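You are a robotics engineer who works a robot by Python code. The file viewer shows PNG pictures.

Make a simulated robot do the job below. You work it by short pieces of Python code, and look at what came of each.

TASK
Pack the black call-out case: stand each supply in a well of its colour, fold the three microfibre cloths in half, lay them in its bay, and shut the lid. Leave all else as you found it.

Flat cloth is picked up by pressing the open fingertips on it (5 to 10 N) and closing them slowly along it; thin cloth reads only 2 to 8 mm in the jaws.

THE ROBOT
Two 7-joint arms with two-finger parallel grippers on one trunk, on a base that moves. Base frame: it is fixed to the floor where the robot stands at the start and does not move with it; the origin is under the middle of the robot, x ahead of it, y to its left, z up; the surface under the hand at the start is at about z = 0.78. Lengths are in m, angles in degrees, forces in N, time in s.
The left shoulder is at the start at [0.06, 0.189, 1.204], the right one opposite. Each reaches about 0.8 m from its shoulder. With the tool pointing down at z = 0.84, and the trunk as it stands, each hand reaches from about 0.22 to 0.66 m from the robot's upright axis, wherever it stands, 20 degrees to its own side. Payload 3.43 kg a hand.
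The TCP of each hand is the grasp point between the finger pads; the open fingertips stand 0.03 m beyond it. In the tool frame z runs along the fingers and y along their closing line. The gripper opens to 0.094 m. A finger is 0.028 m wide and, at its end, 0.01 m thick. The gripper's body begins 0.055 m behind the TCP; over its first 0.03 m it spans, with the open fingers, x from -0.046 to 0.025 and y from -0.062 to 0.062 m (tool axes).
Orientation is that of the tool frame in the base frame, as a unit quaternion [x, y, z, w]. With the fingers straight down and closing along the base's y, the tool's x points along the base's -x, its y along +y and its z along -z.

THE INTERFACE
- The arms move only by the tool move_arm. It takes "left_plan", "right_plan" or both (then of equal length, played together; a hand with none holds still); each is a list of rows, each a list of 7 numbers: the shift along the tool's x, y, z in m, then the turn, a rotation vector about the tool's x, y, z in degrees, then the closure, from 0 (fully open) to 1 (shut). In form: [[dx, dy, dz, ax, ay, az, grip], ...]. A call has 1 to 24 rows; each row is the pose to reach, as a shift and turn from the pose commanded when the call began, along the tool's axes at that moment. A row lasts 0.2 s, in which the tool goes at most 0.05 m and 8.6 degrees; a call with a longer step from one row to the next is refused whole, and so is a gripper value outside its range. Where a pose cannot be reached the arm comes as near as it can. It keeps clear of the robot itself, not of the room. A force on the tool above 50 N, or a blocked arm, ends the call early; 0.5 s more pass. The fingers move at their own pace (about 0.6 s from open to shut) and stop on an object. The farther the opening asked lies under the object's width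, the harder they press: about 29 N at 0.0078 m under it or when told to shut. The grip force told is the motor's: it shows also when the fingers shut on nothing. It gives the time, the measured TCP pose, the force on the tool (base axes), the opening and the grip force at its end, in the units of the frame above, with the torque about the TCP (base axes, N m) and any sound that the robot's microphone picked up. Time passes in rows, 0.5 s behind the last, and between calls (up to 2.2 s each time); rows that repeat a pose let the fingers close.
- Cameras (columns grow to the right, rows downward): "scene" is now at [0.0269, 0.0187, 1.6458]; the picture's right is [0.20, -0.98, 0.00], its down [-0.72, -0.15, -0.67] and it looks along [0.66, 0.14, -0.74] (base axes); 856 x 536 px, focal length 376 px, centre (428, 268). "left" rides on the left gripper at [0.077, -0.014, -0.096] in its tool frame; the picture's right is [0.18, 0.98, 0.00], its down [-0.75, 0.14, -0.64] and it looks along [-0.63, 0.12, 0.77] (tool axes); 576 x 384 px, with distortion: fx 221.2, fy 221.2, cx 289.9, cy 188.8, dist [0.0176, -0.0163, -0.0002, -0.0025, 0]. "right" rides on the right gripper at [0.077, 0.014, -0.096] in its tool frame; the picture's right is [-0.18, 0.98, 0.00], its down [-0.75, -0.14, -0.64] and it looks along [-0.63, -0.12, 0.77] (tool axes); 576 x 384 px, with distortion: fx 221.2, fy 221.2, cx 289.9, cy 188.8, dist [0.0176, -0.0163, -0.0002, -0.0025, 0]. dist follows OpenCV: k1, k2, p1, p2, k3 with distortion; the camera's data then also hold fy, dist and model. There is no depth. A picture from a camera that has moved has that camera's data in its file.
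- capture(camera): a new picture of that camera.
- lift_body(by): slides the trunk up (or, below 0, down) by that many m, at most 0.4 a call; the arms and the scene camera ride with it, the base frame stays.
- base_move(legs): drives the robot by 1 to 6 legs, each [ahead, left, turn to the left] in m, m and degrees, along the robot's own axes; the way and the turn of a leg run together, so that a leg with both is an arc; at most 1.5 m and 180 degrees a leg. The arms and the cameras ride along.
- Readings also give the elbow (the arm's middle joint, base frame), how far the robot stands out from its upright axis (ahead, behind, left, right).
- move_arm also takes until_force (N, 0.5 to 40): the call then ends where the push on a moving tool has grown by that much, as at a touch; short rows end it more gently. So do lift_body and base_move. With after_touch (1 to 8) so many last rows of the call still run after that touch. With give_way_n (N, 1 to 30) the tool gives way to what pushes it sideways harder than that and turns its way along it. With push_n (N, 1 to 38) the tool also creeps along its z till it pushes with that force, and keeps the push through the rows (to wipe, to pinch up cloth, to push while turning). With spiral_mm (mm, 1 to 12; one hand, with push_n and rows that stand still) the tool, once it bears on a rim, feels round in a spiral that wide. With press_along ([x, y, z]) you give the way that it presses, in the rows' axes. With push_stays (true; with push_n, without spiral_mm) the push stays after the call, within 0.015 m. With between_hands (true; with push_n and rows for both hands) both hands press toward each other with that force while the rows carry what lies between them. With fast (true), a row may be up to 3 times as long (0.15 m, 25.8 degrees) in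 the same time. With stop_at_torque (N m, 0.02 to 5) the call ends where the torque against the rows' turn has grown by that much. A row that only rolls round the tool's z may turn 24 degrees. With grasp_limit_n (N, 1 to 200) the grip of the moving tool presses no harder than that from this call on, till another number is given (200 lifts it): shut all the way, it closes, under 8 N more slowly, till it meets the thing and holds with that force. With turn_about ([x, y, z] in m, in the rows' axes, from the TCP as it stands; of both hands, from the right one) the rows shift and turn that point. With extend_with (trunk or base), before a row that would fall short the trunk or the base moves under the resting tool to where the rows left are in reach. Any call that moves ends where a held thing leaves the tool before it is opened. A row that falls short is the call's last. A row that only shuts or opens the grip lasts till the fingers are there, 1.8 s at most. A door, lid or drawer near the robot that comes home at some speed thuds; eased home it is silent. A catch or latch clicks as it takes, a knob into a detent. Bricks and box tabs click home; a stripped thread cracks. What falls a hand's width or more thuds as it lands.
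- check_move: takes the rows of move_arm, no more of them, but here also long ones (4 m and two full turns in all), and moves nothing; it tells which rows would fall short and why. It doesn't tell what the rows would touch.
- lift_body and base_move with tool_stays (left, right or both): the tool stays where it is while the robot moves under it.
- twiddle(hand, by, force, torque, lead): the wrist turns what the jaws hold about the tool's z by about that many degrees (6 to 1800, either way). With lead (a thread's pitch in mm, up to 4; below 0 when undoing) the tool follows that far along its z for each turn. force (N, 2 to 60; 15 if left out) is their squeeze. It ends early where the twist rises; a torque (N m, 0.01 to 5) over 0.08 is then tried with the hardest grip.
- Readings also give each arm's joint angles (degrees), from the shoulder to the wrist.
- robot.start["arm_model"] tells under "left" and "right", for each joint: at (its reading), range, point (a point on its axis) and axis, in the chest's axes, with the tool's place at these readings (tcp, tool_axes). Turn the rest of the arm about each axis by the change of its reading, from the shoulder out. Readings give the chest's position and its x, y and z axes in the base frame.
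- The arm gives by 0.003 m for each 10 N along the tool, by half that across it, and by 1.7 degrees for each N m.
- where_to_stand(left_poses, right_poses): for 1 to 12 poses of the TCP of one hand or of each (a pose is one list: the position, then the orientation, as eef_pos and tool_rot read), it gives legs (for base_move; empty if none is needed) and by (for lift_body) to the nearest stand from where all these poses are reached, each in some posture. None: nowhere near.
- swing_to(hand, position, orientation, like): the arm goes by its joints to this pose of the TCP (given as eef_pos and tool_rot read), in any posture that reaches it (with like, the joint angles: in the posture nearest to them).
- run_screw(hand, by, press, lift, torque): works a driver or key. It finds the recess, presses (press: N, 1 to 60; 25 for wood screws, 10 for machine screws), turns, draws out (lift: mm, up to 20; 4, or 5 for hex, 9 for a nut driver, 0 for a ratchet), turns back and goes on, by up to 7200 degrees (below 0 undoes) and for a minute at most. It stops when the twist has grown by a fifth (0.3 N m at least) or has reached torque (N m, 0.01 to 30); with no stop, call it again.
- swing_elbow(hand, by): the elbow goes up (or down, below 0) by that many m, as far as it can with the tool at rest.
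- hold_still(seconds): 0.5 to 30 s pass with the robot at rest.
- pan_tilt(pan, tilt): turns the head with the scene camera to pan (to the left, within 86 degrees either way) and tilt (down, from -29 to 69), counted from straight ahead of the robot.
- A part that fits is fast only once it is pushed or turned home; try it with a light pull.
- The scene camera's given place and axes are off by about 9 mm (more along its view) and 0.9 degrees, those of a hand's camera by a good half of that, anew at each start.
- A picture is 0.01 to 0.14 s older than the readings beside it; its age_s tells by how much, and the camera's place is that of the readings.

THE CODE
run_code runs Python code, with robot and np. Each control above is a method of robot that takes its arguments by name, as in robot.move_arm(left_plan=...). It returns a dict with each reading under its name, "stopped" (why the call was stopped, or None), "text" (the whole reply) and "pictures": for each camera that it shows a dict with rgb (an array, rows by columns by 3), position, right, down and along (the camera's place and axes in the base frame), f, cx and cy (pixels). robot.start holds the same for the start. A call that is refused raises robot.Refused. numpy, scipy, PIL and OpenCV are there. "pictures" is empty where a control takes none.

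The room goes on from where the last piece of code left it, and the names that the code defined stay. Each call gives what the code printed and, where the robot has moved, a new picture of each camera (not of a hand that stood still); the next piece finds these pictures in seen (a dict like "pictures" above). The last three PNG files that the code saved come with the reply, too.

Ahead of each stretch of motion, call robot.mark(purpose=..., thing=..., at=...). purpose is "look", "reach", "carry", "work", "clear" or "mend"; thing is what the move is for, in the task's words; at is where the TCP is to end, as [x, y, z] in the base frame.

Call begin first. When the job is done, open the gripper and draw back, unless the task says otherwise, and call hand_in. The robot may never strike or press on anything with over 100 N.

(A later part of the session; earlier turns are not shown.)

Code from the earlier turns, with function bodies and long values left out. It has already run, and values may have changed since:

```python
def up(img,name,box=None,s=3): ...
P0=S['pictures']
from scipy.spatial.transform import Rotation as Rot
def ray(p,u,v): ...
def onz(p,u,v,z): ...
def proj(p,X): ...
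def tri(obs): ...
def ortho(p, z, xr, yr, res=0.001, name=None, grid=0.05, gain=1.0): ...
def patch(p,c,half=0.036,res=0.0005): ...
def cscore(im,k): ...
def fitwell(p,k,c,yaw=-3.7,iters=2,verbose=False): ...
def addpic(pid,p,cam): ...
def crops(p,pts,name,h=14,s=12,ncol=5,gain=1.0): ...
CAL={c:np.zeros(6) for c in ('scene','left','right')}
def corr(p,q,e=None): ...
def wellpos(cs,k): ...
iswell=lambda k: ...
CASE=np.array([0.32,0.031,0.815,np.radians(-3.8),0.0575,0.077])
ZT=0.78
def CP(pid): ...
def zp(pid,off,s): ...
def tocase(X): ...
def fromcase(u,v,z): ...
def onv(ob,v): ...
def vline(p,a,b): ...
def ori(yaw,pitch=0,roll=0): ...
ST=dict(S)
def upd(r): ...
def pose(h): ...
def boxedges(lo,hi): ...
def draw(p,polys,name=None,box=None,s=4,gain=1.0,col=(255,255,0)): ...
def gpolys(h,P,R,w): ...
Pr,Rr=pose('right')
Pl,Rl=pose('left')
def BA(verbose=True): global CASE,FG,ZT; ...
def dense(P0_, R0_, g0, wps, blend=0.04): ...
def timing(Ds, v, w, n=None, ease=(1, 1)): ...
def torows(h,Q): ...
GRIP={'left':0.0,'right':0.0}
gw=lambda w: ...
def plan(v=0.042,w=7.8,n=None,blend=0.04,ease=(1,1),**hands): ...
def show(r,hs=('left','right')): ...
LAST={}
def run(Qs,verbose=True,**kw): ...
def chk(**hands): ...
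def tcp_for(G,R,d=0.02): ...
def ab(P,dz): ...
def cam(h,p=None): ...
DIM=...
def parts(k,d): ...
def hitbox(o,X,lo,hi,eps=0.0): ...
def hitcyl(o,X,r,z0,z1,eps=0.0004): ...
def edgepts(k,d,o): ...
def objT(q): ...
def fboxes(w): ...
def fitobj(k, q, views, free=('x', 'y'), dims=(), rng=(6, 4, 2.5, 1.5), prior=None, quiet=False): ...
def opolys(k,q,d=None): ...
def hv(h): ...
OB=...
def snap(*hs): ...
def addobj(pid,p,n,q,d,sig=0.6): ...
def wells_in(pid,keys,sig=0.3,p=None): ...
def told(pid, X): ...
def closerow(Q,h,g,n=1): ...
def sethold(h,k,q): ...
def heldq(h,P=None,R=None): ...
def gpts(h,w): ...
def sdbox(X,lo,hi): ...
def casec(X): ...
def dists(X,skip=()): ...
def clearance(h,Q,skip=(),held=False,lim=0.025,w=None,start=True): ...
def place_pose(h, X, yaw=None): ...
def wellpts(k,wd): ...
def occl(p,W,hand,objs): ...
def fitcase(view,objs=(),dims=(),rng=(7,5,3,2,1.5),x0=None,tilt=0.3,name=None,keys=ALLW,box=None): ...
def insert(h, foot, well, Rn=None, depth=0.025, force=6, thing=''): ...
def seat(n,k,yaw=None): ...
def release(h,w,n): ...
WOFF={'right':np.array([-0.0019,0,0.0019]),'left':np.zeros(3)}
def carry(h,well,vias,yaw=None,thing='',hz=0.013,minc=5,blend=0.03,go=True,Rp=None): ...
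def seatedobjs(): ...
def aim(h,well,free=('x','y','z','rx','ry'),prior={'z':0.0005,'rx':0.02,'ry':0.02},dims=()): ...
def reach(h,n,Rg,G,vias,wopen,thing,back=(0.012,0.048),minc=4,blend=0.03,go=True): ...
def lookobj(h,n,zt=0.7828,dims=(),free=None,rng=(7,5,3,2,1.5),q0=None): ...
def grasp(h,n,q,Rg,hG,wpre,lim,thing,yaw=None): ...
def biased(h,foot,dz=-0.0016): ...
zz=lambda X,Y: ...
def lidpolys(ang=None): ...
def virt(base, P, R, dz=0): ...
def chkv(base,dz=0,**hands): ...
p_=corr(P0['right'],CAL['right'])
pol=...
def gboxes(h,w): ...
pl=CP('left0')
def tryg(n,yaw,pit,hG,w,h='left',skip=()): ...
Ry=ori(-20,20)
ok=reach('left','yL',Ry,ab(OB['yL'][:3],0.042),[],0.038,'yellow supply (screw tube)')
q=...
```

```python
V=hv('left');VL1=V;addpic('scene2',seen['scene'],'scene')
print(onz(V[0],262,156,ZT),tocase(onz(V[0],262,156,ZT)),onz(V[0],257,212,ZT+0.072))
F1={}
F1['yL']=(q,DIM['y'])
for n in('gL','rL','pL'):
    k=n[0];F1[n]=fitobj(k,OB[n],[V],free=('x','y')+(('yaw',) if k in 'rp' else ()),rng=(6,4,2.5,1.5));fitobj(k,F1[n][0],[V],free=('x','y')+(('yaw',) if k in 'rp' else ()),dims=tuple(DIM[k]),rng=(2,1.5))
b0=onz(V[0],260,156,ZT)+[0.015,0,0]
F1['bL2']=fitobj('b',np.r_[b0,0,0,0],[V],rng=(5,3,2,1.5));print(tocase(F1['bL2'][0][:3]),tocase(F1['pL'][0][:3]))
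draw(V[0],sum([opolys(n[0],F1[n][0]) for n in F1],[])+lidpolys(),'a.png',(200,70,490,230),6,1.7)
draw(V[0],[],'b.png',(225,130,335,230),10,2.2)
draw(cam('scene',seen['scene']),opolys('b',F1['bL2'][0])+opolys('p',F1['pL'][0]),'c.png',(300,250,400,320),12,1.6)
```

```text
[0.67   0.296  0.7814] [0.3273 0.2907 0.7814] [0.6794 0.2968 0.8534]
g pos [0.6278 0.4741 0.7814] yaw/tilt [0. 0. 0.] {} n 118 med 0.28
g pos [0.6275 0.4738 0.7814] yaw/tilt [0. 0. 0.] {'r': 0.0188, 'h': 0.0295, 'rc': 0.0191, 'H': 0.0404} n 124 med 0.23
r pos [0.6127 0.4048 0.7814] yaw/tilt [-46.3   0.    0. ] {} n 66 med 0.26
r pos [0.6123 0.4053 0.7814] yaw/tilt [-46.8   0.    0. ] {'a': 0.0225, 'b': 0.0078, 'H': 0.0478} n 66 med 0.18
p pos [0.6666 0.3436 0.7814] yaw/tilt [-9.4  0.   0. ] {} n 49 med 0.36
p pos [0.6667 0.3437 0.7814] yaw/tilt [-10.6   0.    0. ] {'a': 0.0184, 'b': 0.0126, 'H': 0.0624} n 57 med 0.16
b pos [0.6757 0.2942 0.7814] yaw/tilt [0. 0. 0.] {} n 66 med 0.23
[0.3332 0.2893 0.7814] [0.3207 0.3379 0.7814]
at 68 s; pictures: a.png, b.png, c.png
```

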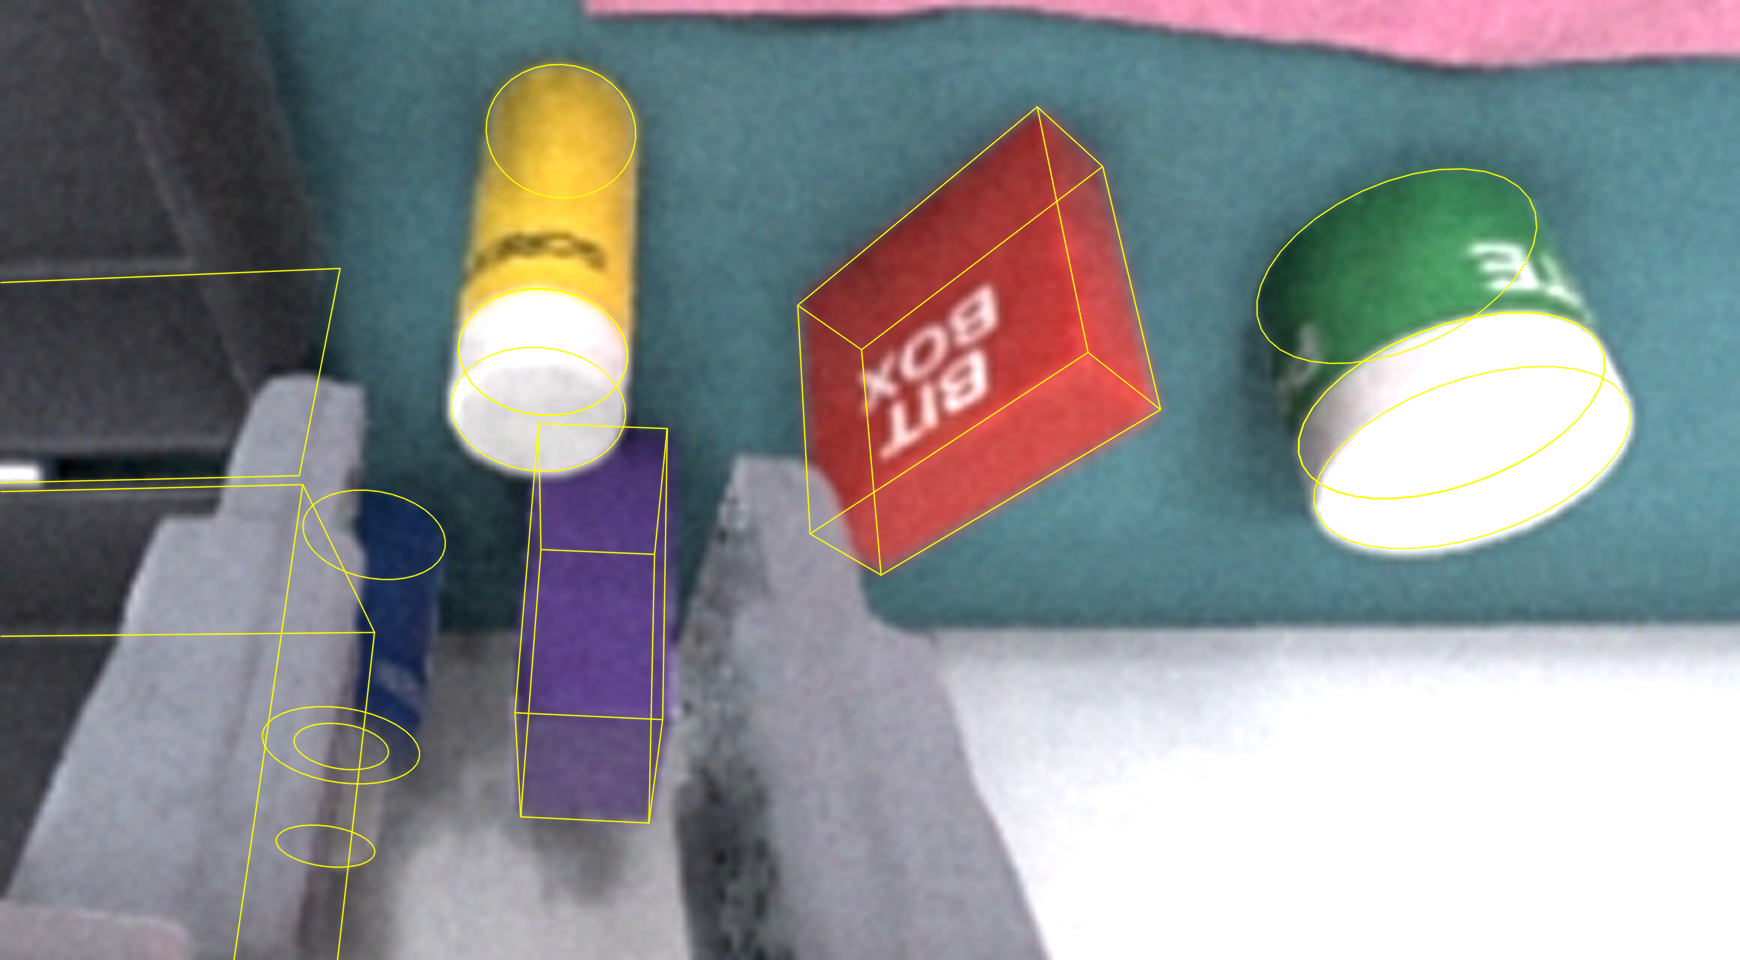

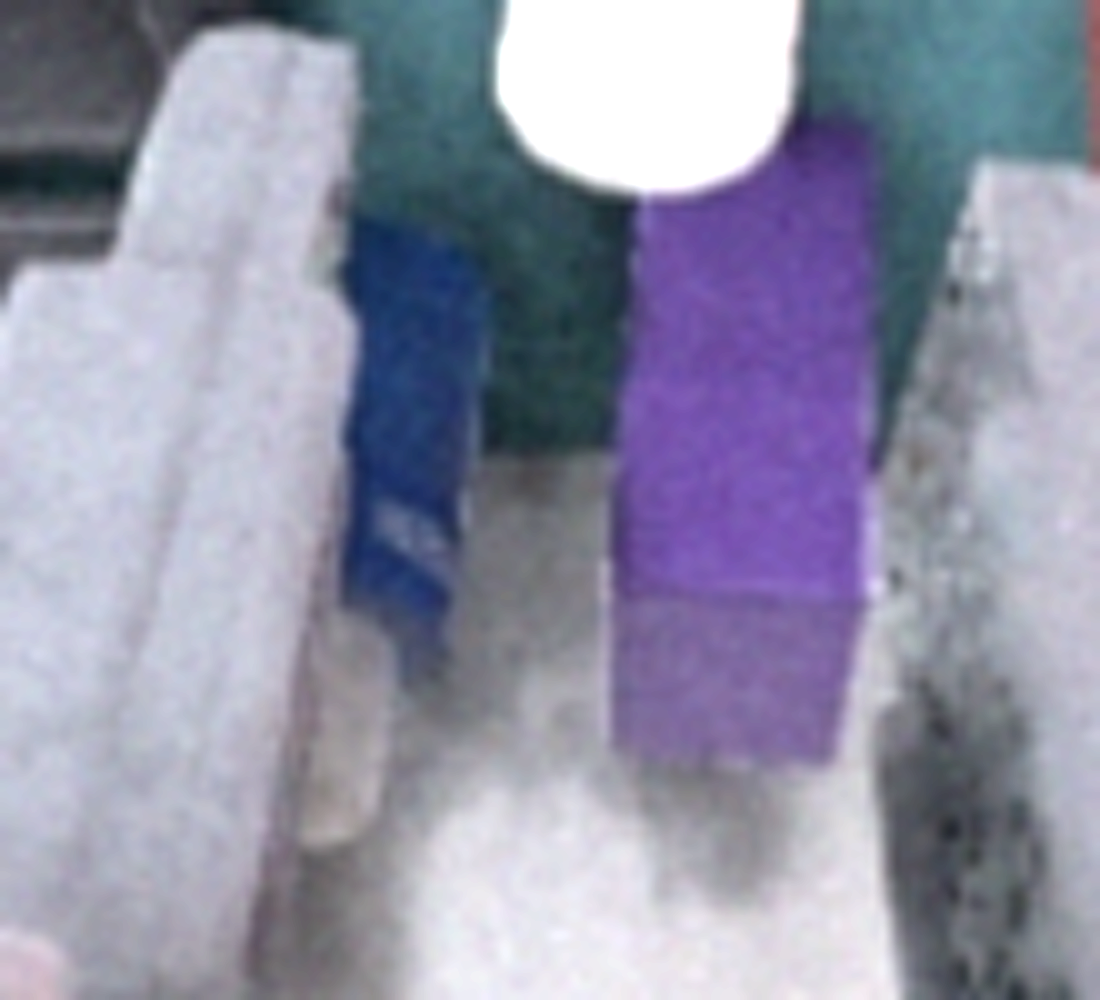

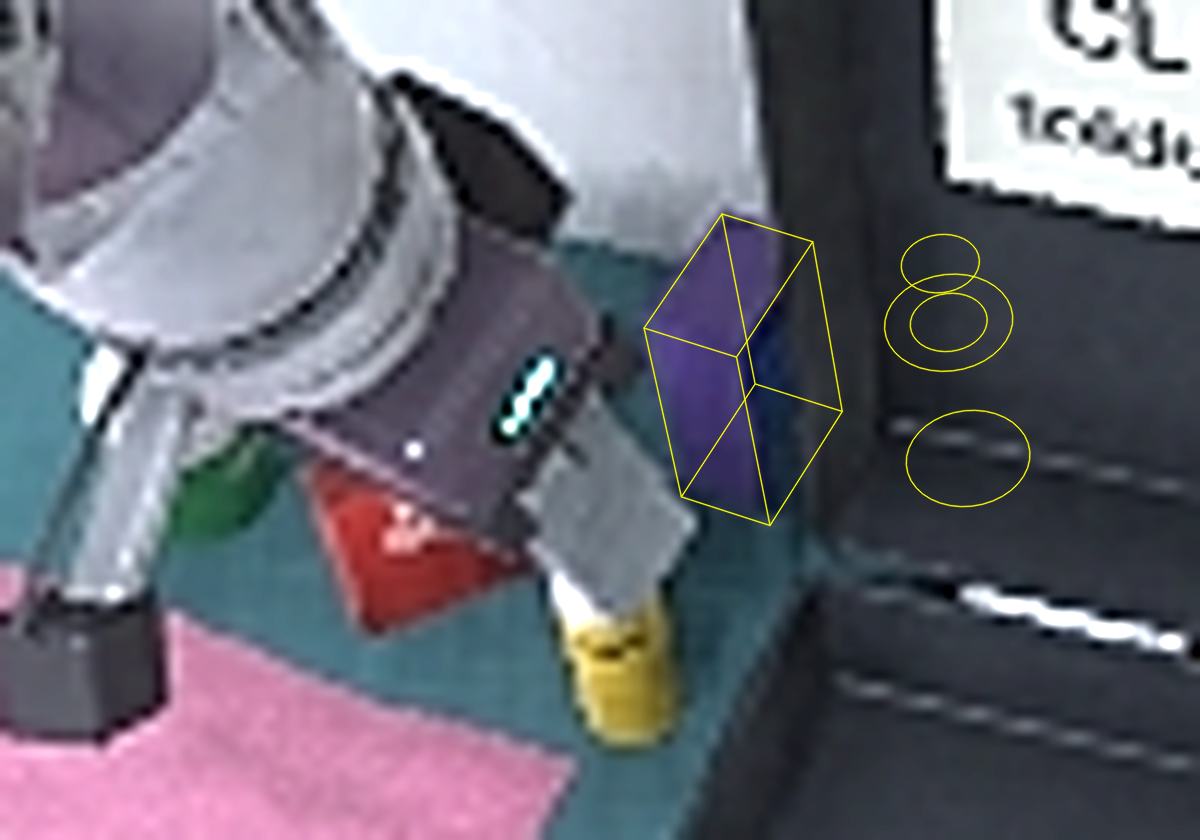

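```python
for n in F1: OB[n]=F1[n][0]
q=F1['yL'][0]
r=grasp('left','yL',q,Ry,0.041,0.035,16,'yellow supply (screw tube)')
if not r['stopped'] and 0.018<ST['left_grip_width']<0.027:
    f0=heldq('left')[:3];W=wellpos(CASE,'yL')
    ok=carry('left','yL',[(f0+[-0.03,0.004,0.062],0.1),(W+[0.01,0.09,0.052],0.8),(W+[0,0.005,0.04],1)],yaw=np.radians(12),thing='yellow supply (screw tube)',hz=0.011,minc=3)
    if ok: qh,q0,WF=aim('left','yL')
```

```text
t 69.4 stopped: None
left [0.5807, 0.3512, 0.8415] [0.171, 0.97, -0.032, 0.172] F [0.0, 0.1, 0.8] w 0.0211 gf 13.7 q [22.4, 66.1, 23.4, 54.9, 34.6, 24.4, -72.7]
  > left joints allow a turn about the tool's z of: [110.0, -250.0]
  err mm [0.5 0.  0.3] deg [-0.22 -0.07 -0.03] chest z 1.2034
y pos [0.5845 0.3493 0.7835] yaw/tilt [0. 0. 0.] {} n 69 med 0.24
in tool [ 0.0019 -0.0004  0.0174]
clear mm (row): {'lid': (21, 0.0), 'rim': (14, 0.0), 'rL': (21, 0.0), 'held-rim': (21, 2.75)}
rows 11 every row is in reach
clear mm (row): {'foam': (7, 1.0)}
t 72.1 stopped: None
left [0.4385, 0.0974, 0.8749] [0.07, 0.982, -0.015, 0.175] F [0.2, -0.1, 0.1] w 0.0211 gf 13.7 q [-14.6, 13.7, 80.8, 65.7, 78.8, -2.0, -72.7]
  > left joints allow a turn about the tool's z of: [170.0, -330.0]
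  err mm [-1.2 -1.3 -0.6] deg [-0.11 -0.07 -0.18] chest z 1.2036
y pos [0.4422 0.0959 0.818 ] yaw/tilt [11.8 -0.6 -0.5] {} n 67 med 0.16
  carried [0.4427 0.0962 0.8169] [11.8 -0.1 -0.1]
case offset mm [ 0.4 -0.9  1.7] deg [ 0.03 -0.01 -0.09] n 131 med 0.03 {}
well [0.4441 0.0967 0.8083] yaw -3.9777422105973077 foot-well mm [-1.9 -0.7  9.8] [-1.5 -0.4  8.7]
at 72 s; pictures: scene, left, b.png, a.png
```

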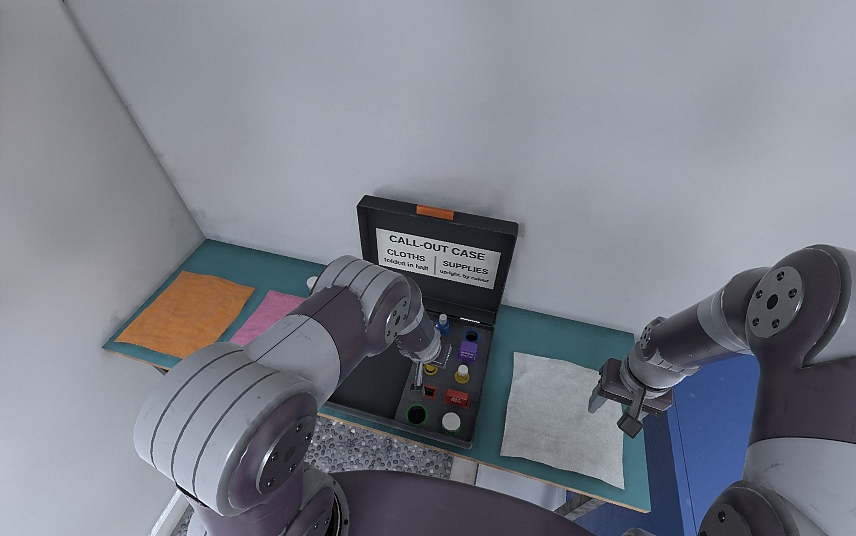

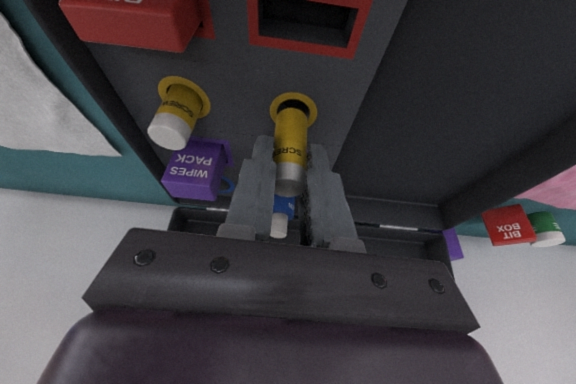

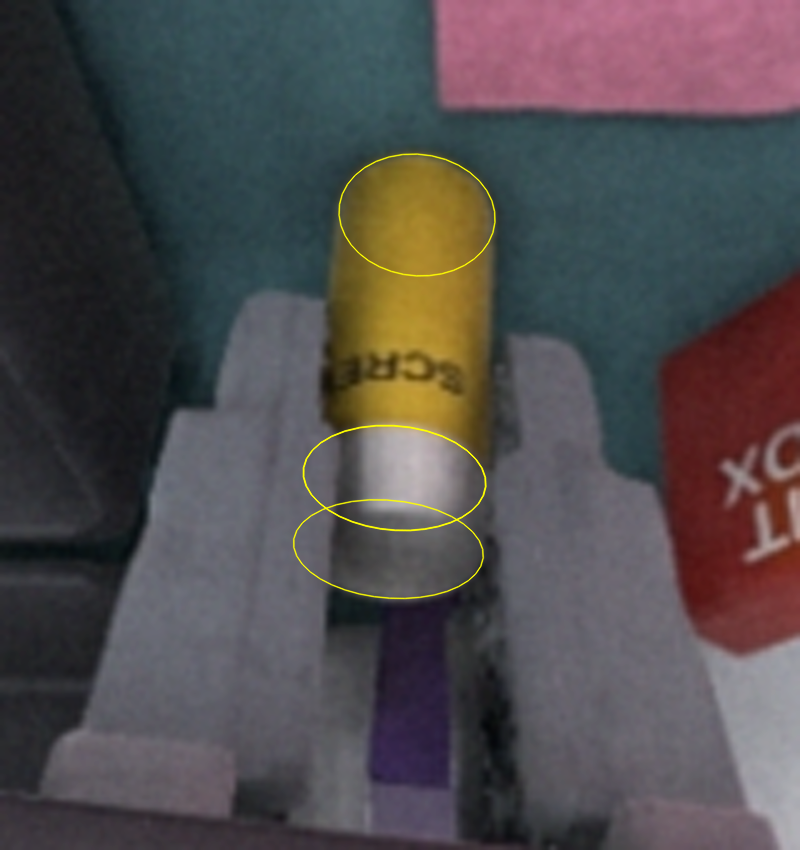

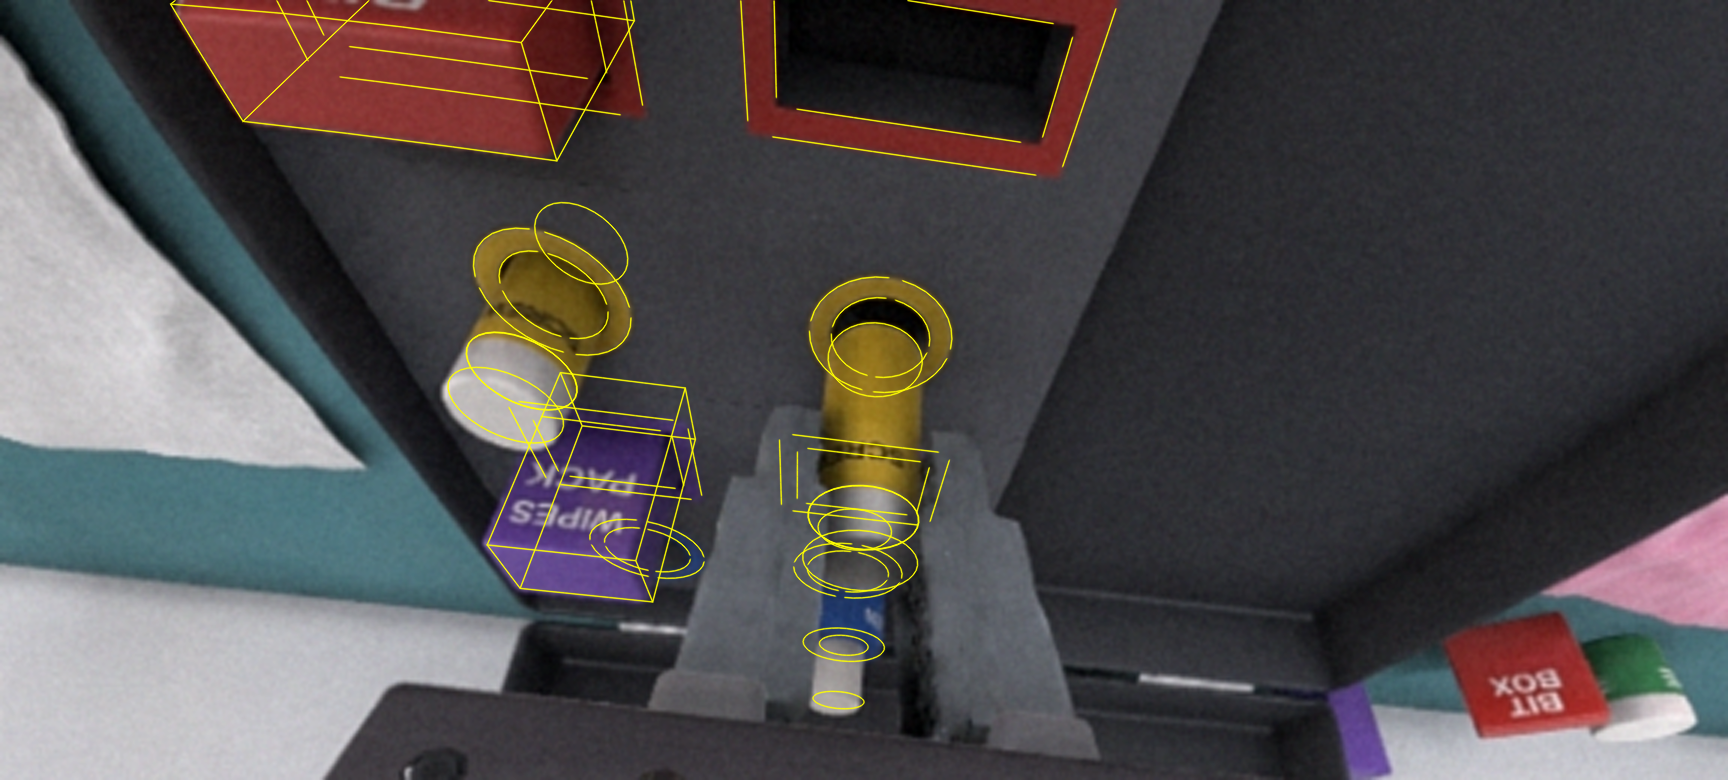

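```python
d=insert('left',biased('left',(qh[:3]+q0[:3])/2,-0.0016),WF['yL'],force=5,depth=0.024,thing='yellow supply (screw tube)')
```

```text
t 73.3 stopped: stopped in row 3 (left hand): the force on the tool changed by as much as was asked; the commanded pose now lies on the row's line, as far along as the tool got
left [0.4397, 0.0983, 0.8681] [0.07, 0.982, -0.015, 0.175] F [-0.1, 0.0, 0.2] w 0.0211 gf 14.0 q [-14.4, 14.9, 82.0, 63.4, 78.1, -1.9, -72.3]
  > left joints allow a turn about the tool's z of: [170.0, -330.0]
  > stopped in row 3 (left hand): the force on the tool changed by as much as was asked; the commanded pose now lies on the row's line, as far along as the tool got
  err mm [ 1.   0.3 24.8] deg [0. 0. 0.] chest z 1.2035
depth in well mm -0.8
at 73 s; pictures: scene, left
```

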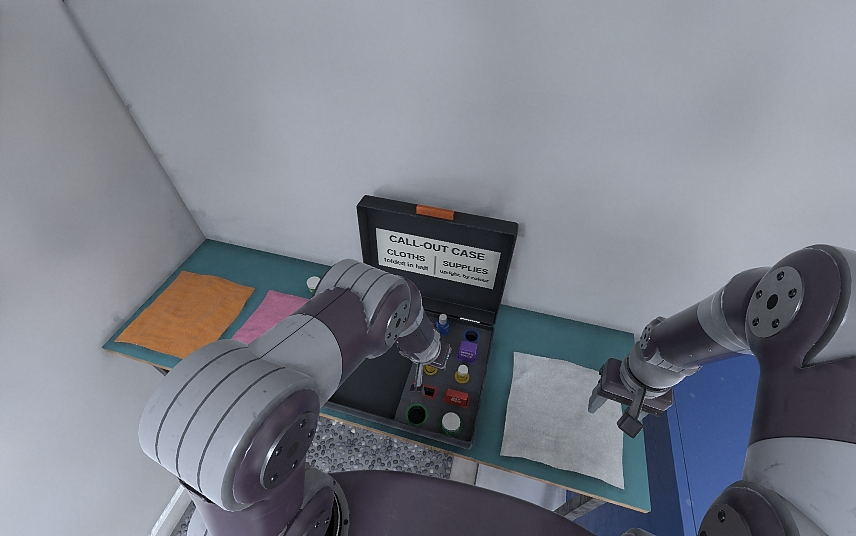

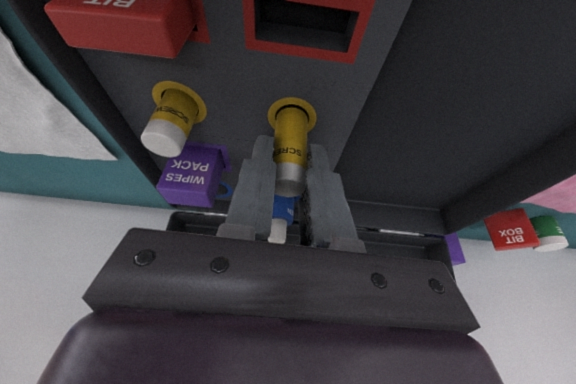

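```python
snap('left');V=hv('left');q0=heldq('left')
qh,_=fitobj('y',q0,[V],free=('x','y','z','rx','ry'),rng=(3,2,1.5),prior={'z':0.0005,'rx':0.02,'ry':0.02})
WF=fitcase(V,[('y',qh)]+seatedobjs(),x0=WF['x'])
c=V[0]['position'];d=qh[:3]-c;ft=c+d*(WF['yL'][2]-c[2])/d[2];print('foot-well',(qh[:3]-WF['yL'])*1000,'on plane',(ft-WF['yL'])*1000)
up(np.clip(V[0]['rgb']*2.0,0,255).astype(np.uint8),'a.png',(260,90,325,150),14)
```

```text
y pos [0.443  0.0969 0.811 ] yaw/tilt [11.8 -0.4 -0.1] {} n 65 med 0.22
case offset mm [ 0.1 -0.7  1.5] deg [ 0.01  0.01 -0.06] n 121 med 0.02 {}
foot-well [-0.948  -0.0056  2.8746] on plane [ 1.6754 -0.0907  0.    ]
at 73 s; pictures: a.png
```

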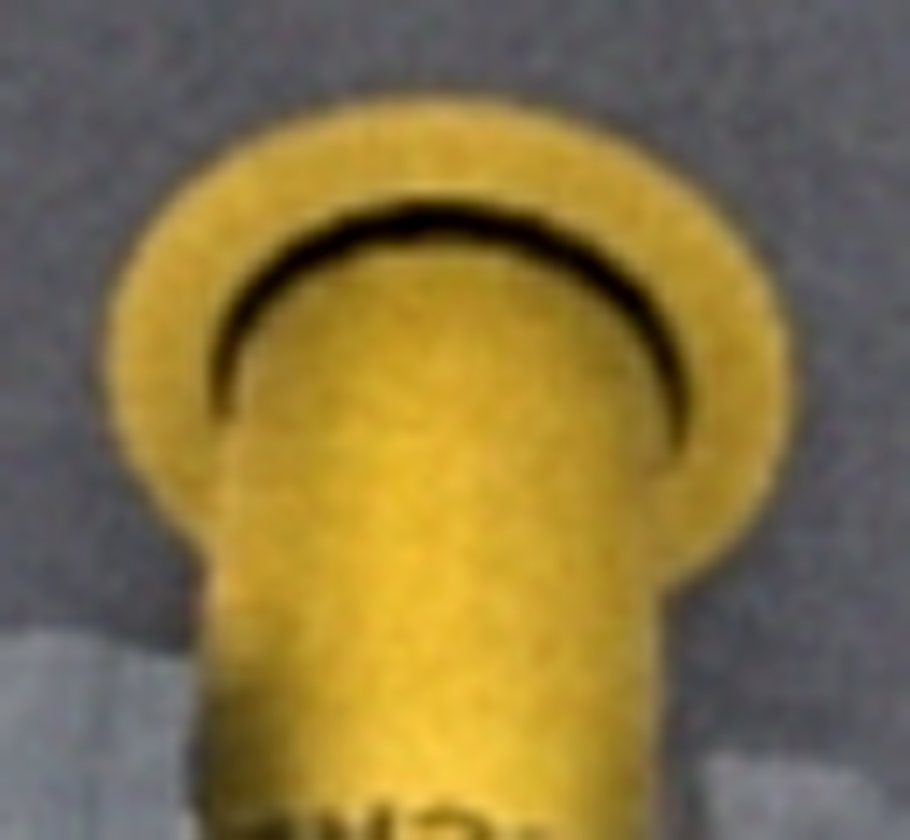

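```python
def nudge(h,sh,thing,force=5):
    P,R=pose(h);Q=np.array([np.r_[P+sh+[0,0,z],R.as_quat(),1.0] for z in (0.001,-0.004,-0.011,-0.018,-0.024)])
    robot.mark(purpose='mend',thing=thing,at=list(map(float,P+sh+[0,0,-0.02])))
    r=run({h:Q},until_force=force);d=P[2]-pose(h)[0][2];print('down',d*1000);return d
d=nudge('left',np.array([-0.0016,0.0001,0]),'yellow supply (screw tube)')
```

```text
t 75.2 stopped: stopped in row 5 (left hand): the force on the tool changed by as much as was asked; the commanded pose now lies on the row's line, as far along as the tool got
left [0.4378, 0.0986, 0.849] [0.07, 0.982, -0.015, 0.174] F [0.0, -0.1, 0.1] w 0.0211 gf 14.2 q [-14.4, 16.9, 86.4, 57.0, 77.2, -2.0, -71.2]
  > left joints allow a turn about the tool's z of: [170.0, -330.0]
  > stopped in row 5 (left hand): the force on the tool changed by as much as was asked; the commanded pose now lies on the row's line, as far along as the tool got
  err mm [-0.3  0.2  4.9] deg [ 0.01  0.11 -0.  ] chest z 1.2035
down 19.100000000000005
at 75 s; pictures: scene, left
```

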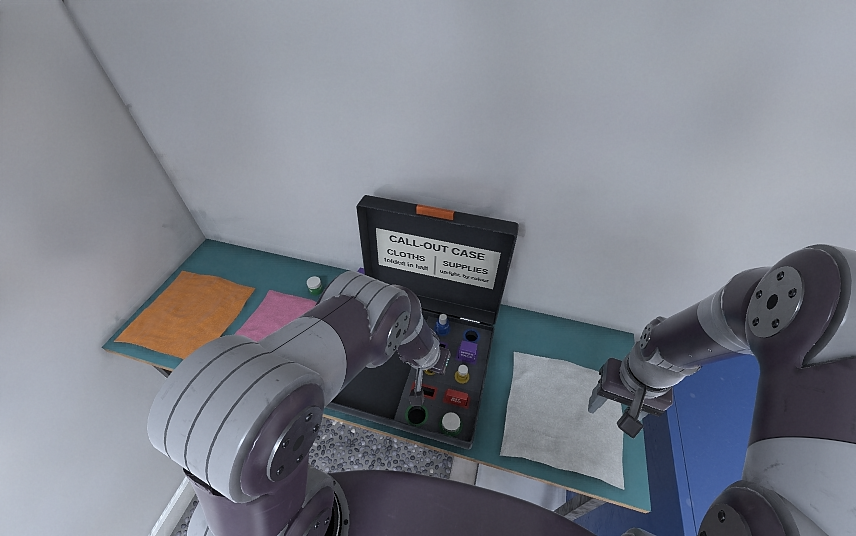

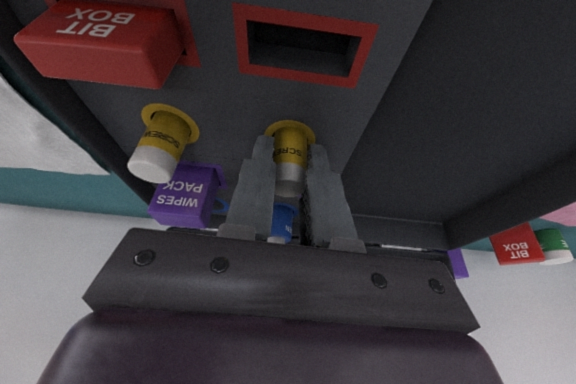

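```python
seat('yL*','yL');WOFF['left']=np.array([0.0002,-0.0007,0.0016])
release('left',0.036,'yellow supply (screw tube)')
P,R=pose('left')
for pit in(18,19,20):
    Rg=ori(30,pit);G=ab(OB['gL'][:3],0.0385);Pg=tcp_for(G,Rg);Rw=ori(8,pit);Pw=tcp_for(ab(wellpos(CASE,'gL'),0.020),Rw)
    L=[(P+[0,0,0.06],R),(np.array([0.52,0.3,0.925]),ori(15,pit)),(Pg+[-0.012,-0.006,0.04],Rg),(Pg,Rg),(Pg+[-0.03,-0.02,0.06],Rg),(np.array([0.45,0.28,0.91]),ori(18,pit)),(Pw+[0.02,0.06,0.06],Rw),(Pw+[0,0,0.035],Rw),(Pw,Rw)]
    print(pit,chk(left=L))
```

```text
open 0.036 [-0.1, -0.2, 0.3]
18 left hand would fall short: row 3, 4, 5, 6 (row 3: joint 5 at its end (1 is at the shoulder); short by 0.187 m and 14.0 degrees; another posture of the arm reaches the last pose; with extend_with the robot looks for a place from which the rows are in reach)
19 left hand would fall short: row 3, 4, 5, 6 (row 3: joint 5 at its end (1 is at the shoulder); short by 0.159 m and 12.0 degrees; another posture of the arm reaches the last pose; with extend_with the robot looks for a place from which the rows are in reach)
20 left hand would fall short: row 3, 4, 5, 6 (row 3: joint 5 at its end (1 is at the shoulder); short by 0.146 m and 11.0 degrees; another posture of the arm reaches the last pose; with extend_with the robot looks for a place from which the rows are in reach)
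at 76 s; pictures: scene, left
```

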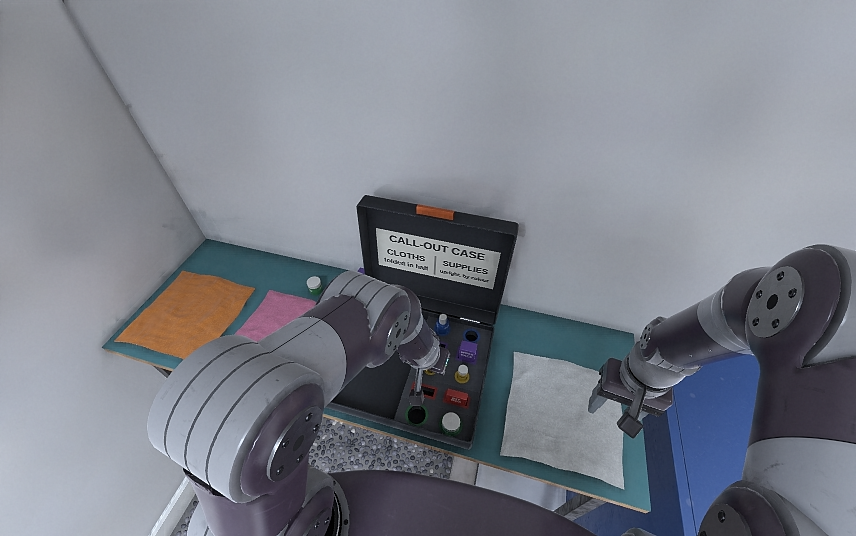

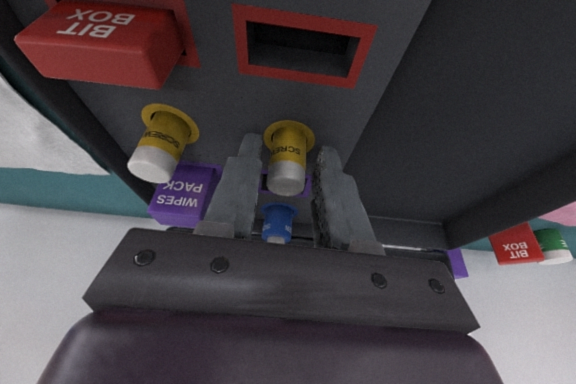

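```python
P,R=pose('left');pit=19
Rg=ori(30,pit);G=ab(OB['gL'][:3],0.0385);Pg=tcp_for(G,Rg);Rw=ori(8,pit);Pw=tcp_for(ab(wellpos(CASE,'gL'),0.020),Rw);pre=Pg+[-0.011,-0.006,0.04]
tail=[(Pg,Rg),(Pg+[-0.03,-0.02,0.06],Rg),(np.array([0.45,0.28,0.91]),ori(18,pit)),(Pw+[0.02,0.06,0.06],Rw),(Pw+[0,0,0.035],Rw),(Pw,Rw)]
good=[]
for y1,p1 in((-8,20),(-16,20),(-24,20),(-16,22),(-20,18)):
  for y2,p2 in((-8,20),(-20,19),(0,19)):
    wps=[(P+[-0.005,0,0.06],ori(y1,p1),GRIP['left']),(np.array([0.50,0.27,0.925]),ori(y2,p2),gw(0.046)),(pre+[-0.02,-0.025,0.025],ori(22,19),gw(0.054)),(pre,Rg,gw(0.054))]
    Q=plan(left=wps,blend=0.03);t=chk(left=[(q[:3],Rot.from_quat(q[3:7])) for q in Q['left']]+tail);print(y1,p1,y2,p2,len(Q['left']),t[:130])
    if 'every' in t: good.append(Q)
```

```text
-8 20 -8 20 13 every row is in reach
-8 20 -20 19 14 every row is in reach
-8 20 0 19 13 every row is in reach
-16 20 -8 20 13 every row is in reach
-16 20 -20 19 14 every row is in reach
-16 20 0 19 13 every row is in reach
-24 20 -8 20 14 every row is in reach
-24 20 -20 19 15 every row is in reach
-24 20 0 19 14 every row is in reach
-16 22 -8 20 13 every row is in reach
-16 22 -20 19 14 every row is in reach
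-16 22 0 19 13 every row is in reach
-20 18 -8 20 13 every row is in reach
-20 18 -20 19 14 every row is in reach
-20 18 0 19 13 every row is in reach
at 76 s; pictures: scene
```

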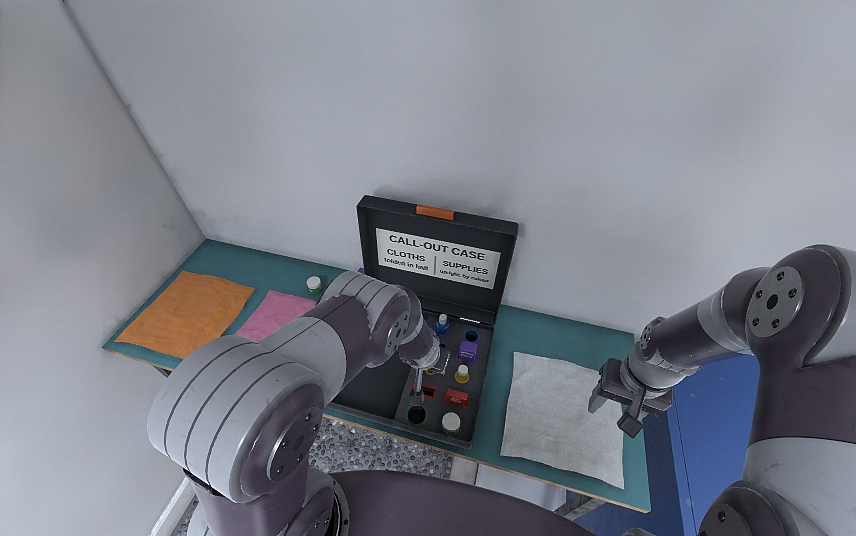

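```python
Q=good[0];c=clearance('left',Q['left'])
if min(v[0] for v in c.values())>=4:
    robot.mark(purpose='reach',thing='green supply (paste jar)',at=list(map(float,Pg)));run(Q);q=lookobj('left','gL',zt=0.7826);VL2=hv('left')
    up(np.clip(LAST['left']['rgb']*1.7,0,255).astype(np.uint8),'b.png',(0,20,260,260),6)
```

```text
clear mm (row): {'foam': (10, 0.0), 'yL*': (7, 0.0)}
t 79.3 stopped: None
left [0.6105, 0.4654, 0.8783] [-0.254, 0.953, 0.042, 0.159] F [-0.3, 0.0, 0.1] w 0.054 gf 0.0 q [26.3, 83.5, -6.8, 54.1, -2.1, 30.2, 5.2]
  > left joints allow a turn about the tool's z of: [180.0, -160.0]
  err mm [-0.7  0.6 -0.5] deg [-0.07  0.04 -0.16] chest z 1.2034
g pos [0.6257 0.4731 0.7826] yaw/tilt [0. 0. 0.] {} n 110 med 0.25
g pos [0.6259 0.4733 0.7826] yaw/tilt [0. 0. 0.] {'r': 0.0191, 'h': 0.0289, 'rc': 0.0192, 'H': 0.0392} n 112 med 0.21
at 79 s; pictures: scene, left, a.png, b.png
```

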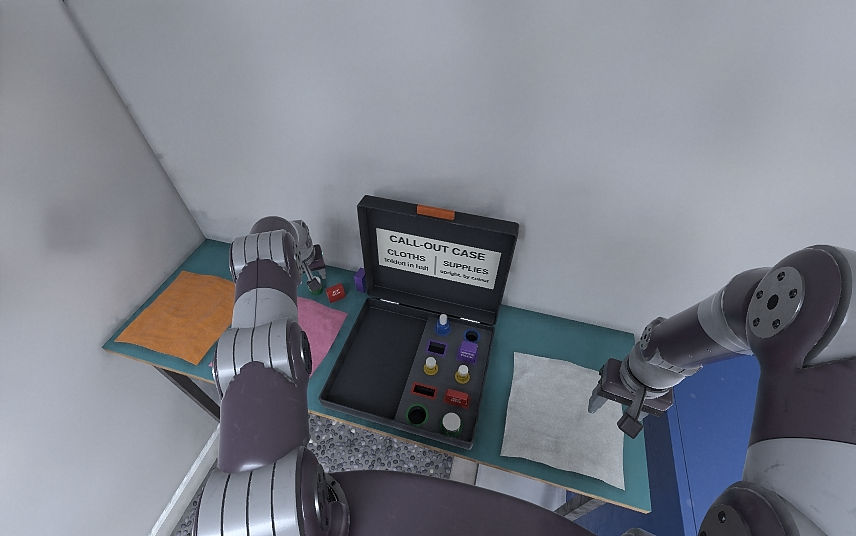

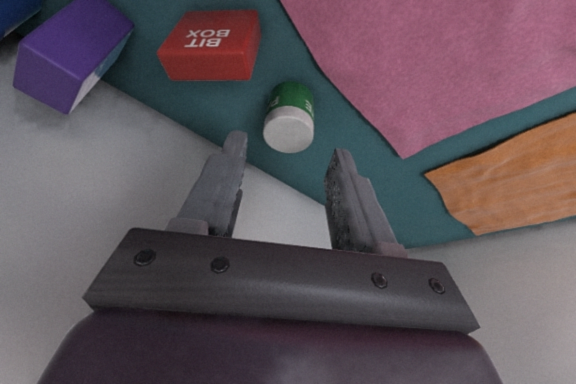

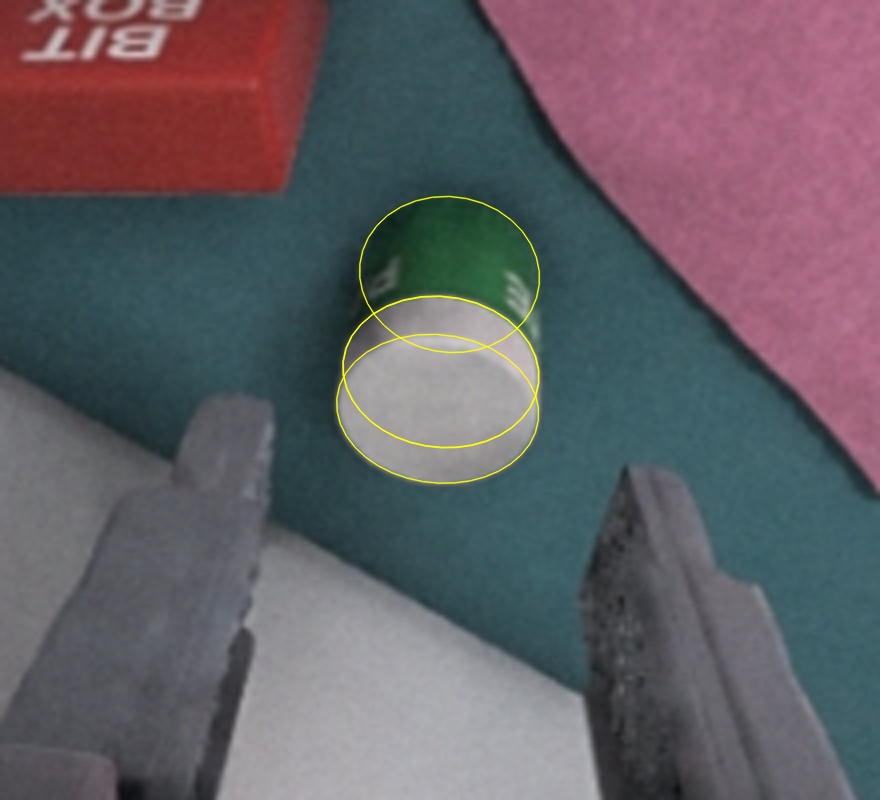

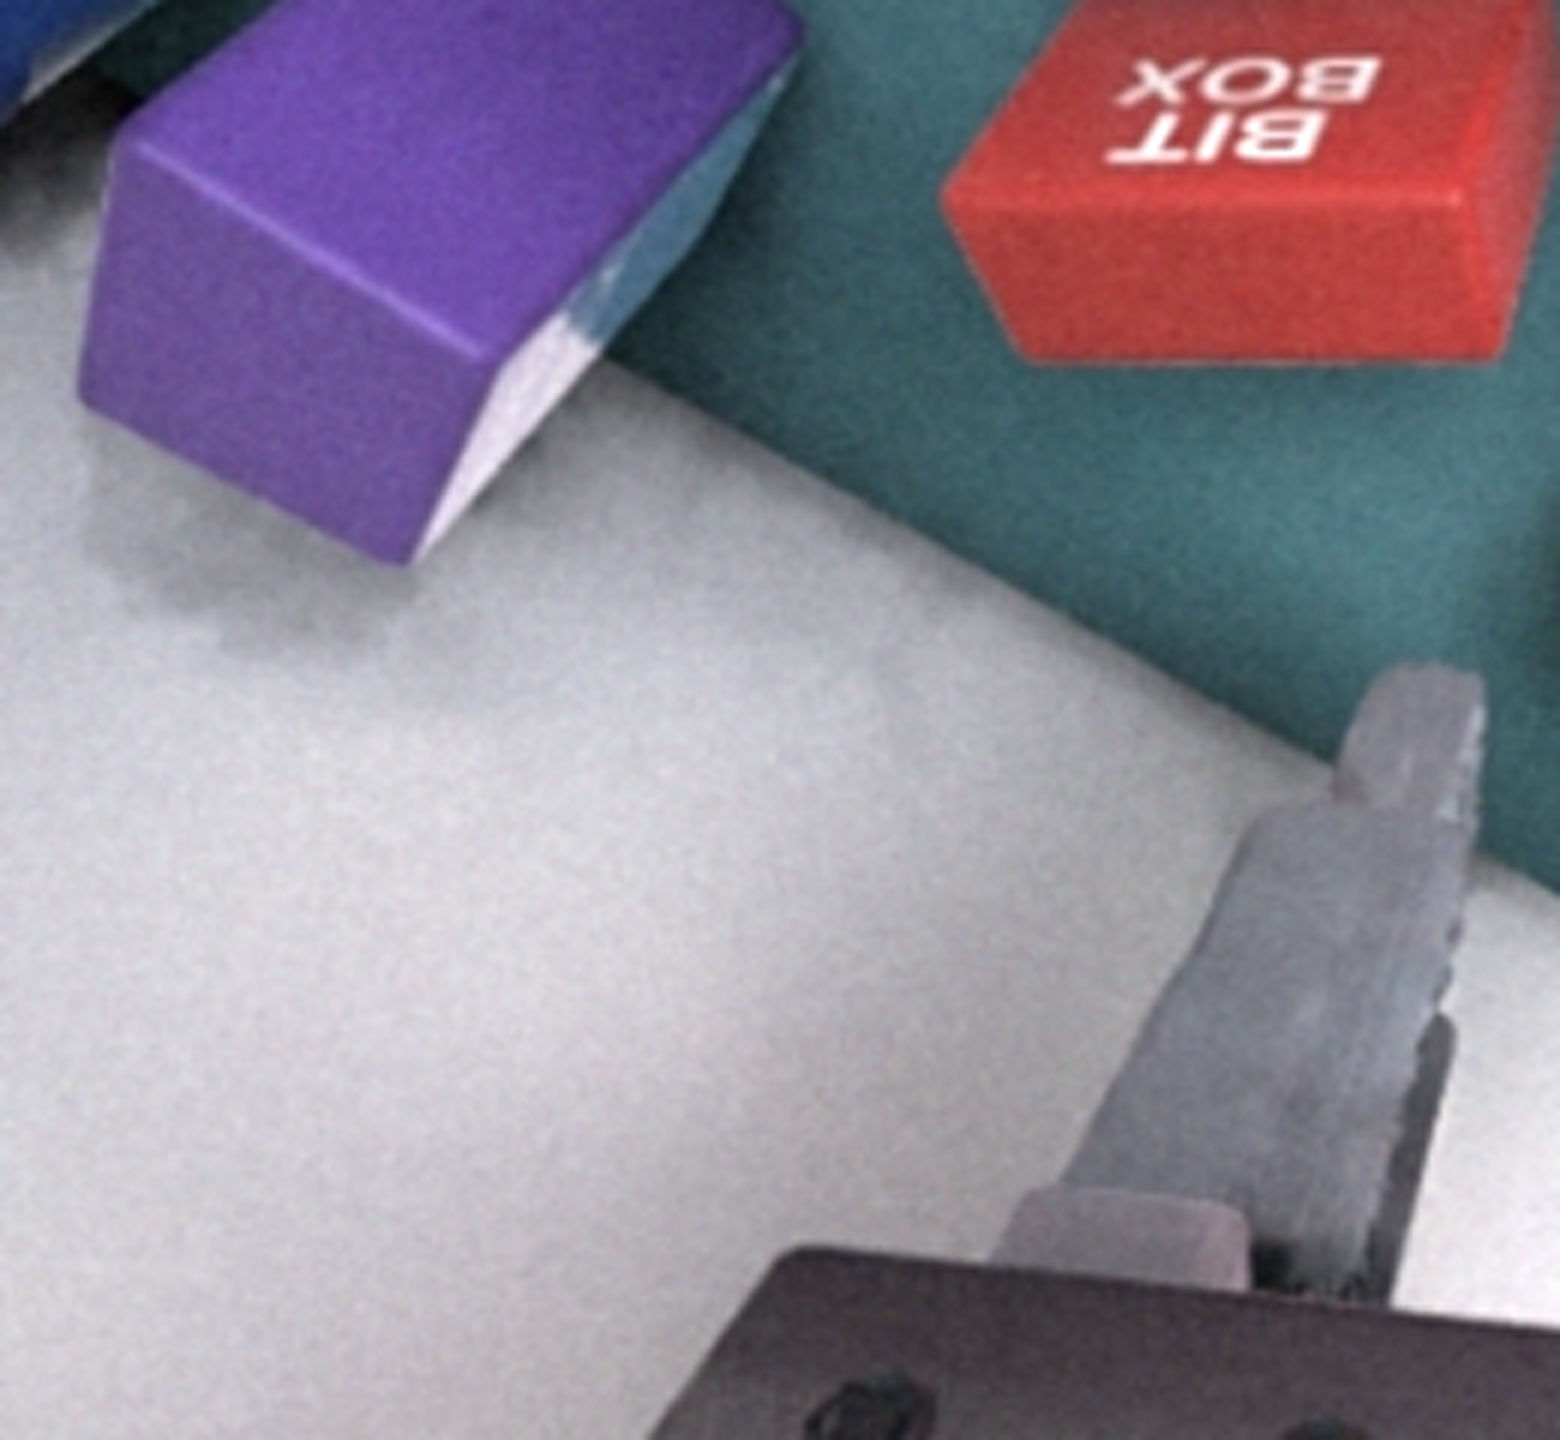

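```python
r=grasp('left','gL',q,Rg,0.037,0.050,18,'green supply (paste jar)')
if not r['stopped'] and 0.034<ST['left_grip_width']<0.042:
    f0=heldq('left')[:3];W=wellpos(CASE,'gL');vias=[(f0+[-0.04,-0.005,0.062],0.1),([0.46,0.29,0.862],0.6),(W+[0.012,0.04,0.045],0.95)]
    carry('left','gL',vias,yaw=np.radians(-22),hz=0.011,go=False)
```

```text
t 81.2 stopped: None
left [0.6207, 0.4697, 0.8392] [-0.259, 0.952, 0.044, 0.159] F [-1.1, 0.8, 2.2] w 0.0365 gf 16.7 q [26.1, 95.6, -9.2, 39.2, -2.6, 35.3, 6.2]
  > left joints allow a turn about the tool's z of: [170.0, -160.0]
  err mm [ 0.7 -0.1  0.7] deg [0.06 0.05 0.45] chest z 1.2035
g pos [0.6259 0.4726 0.7826] yaw/tilt [0. 0. 0.] {} n 79 med 0.23
in tool [ 0.0007 -0.0001  0.0204]
clear mm (row): {'rim': (22, 15.0), 'table': (25, 0.0), 'rL': (19, 1.5), 'held-rim': (10, 15.0), 'held-rL': (19, 2.5)}
rows 15 every row is in reach
clear mm (row): {'rim': (7, 1.0), 'foam': (7, 1.0), 'gR*': (15, 1.0)}
at 81 s; pictures: scene, left, b.png
```

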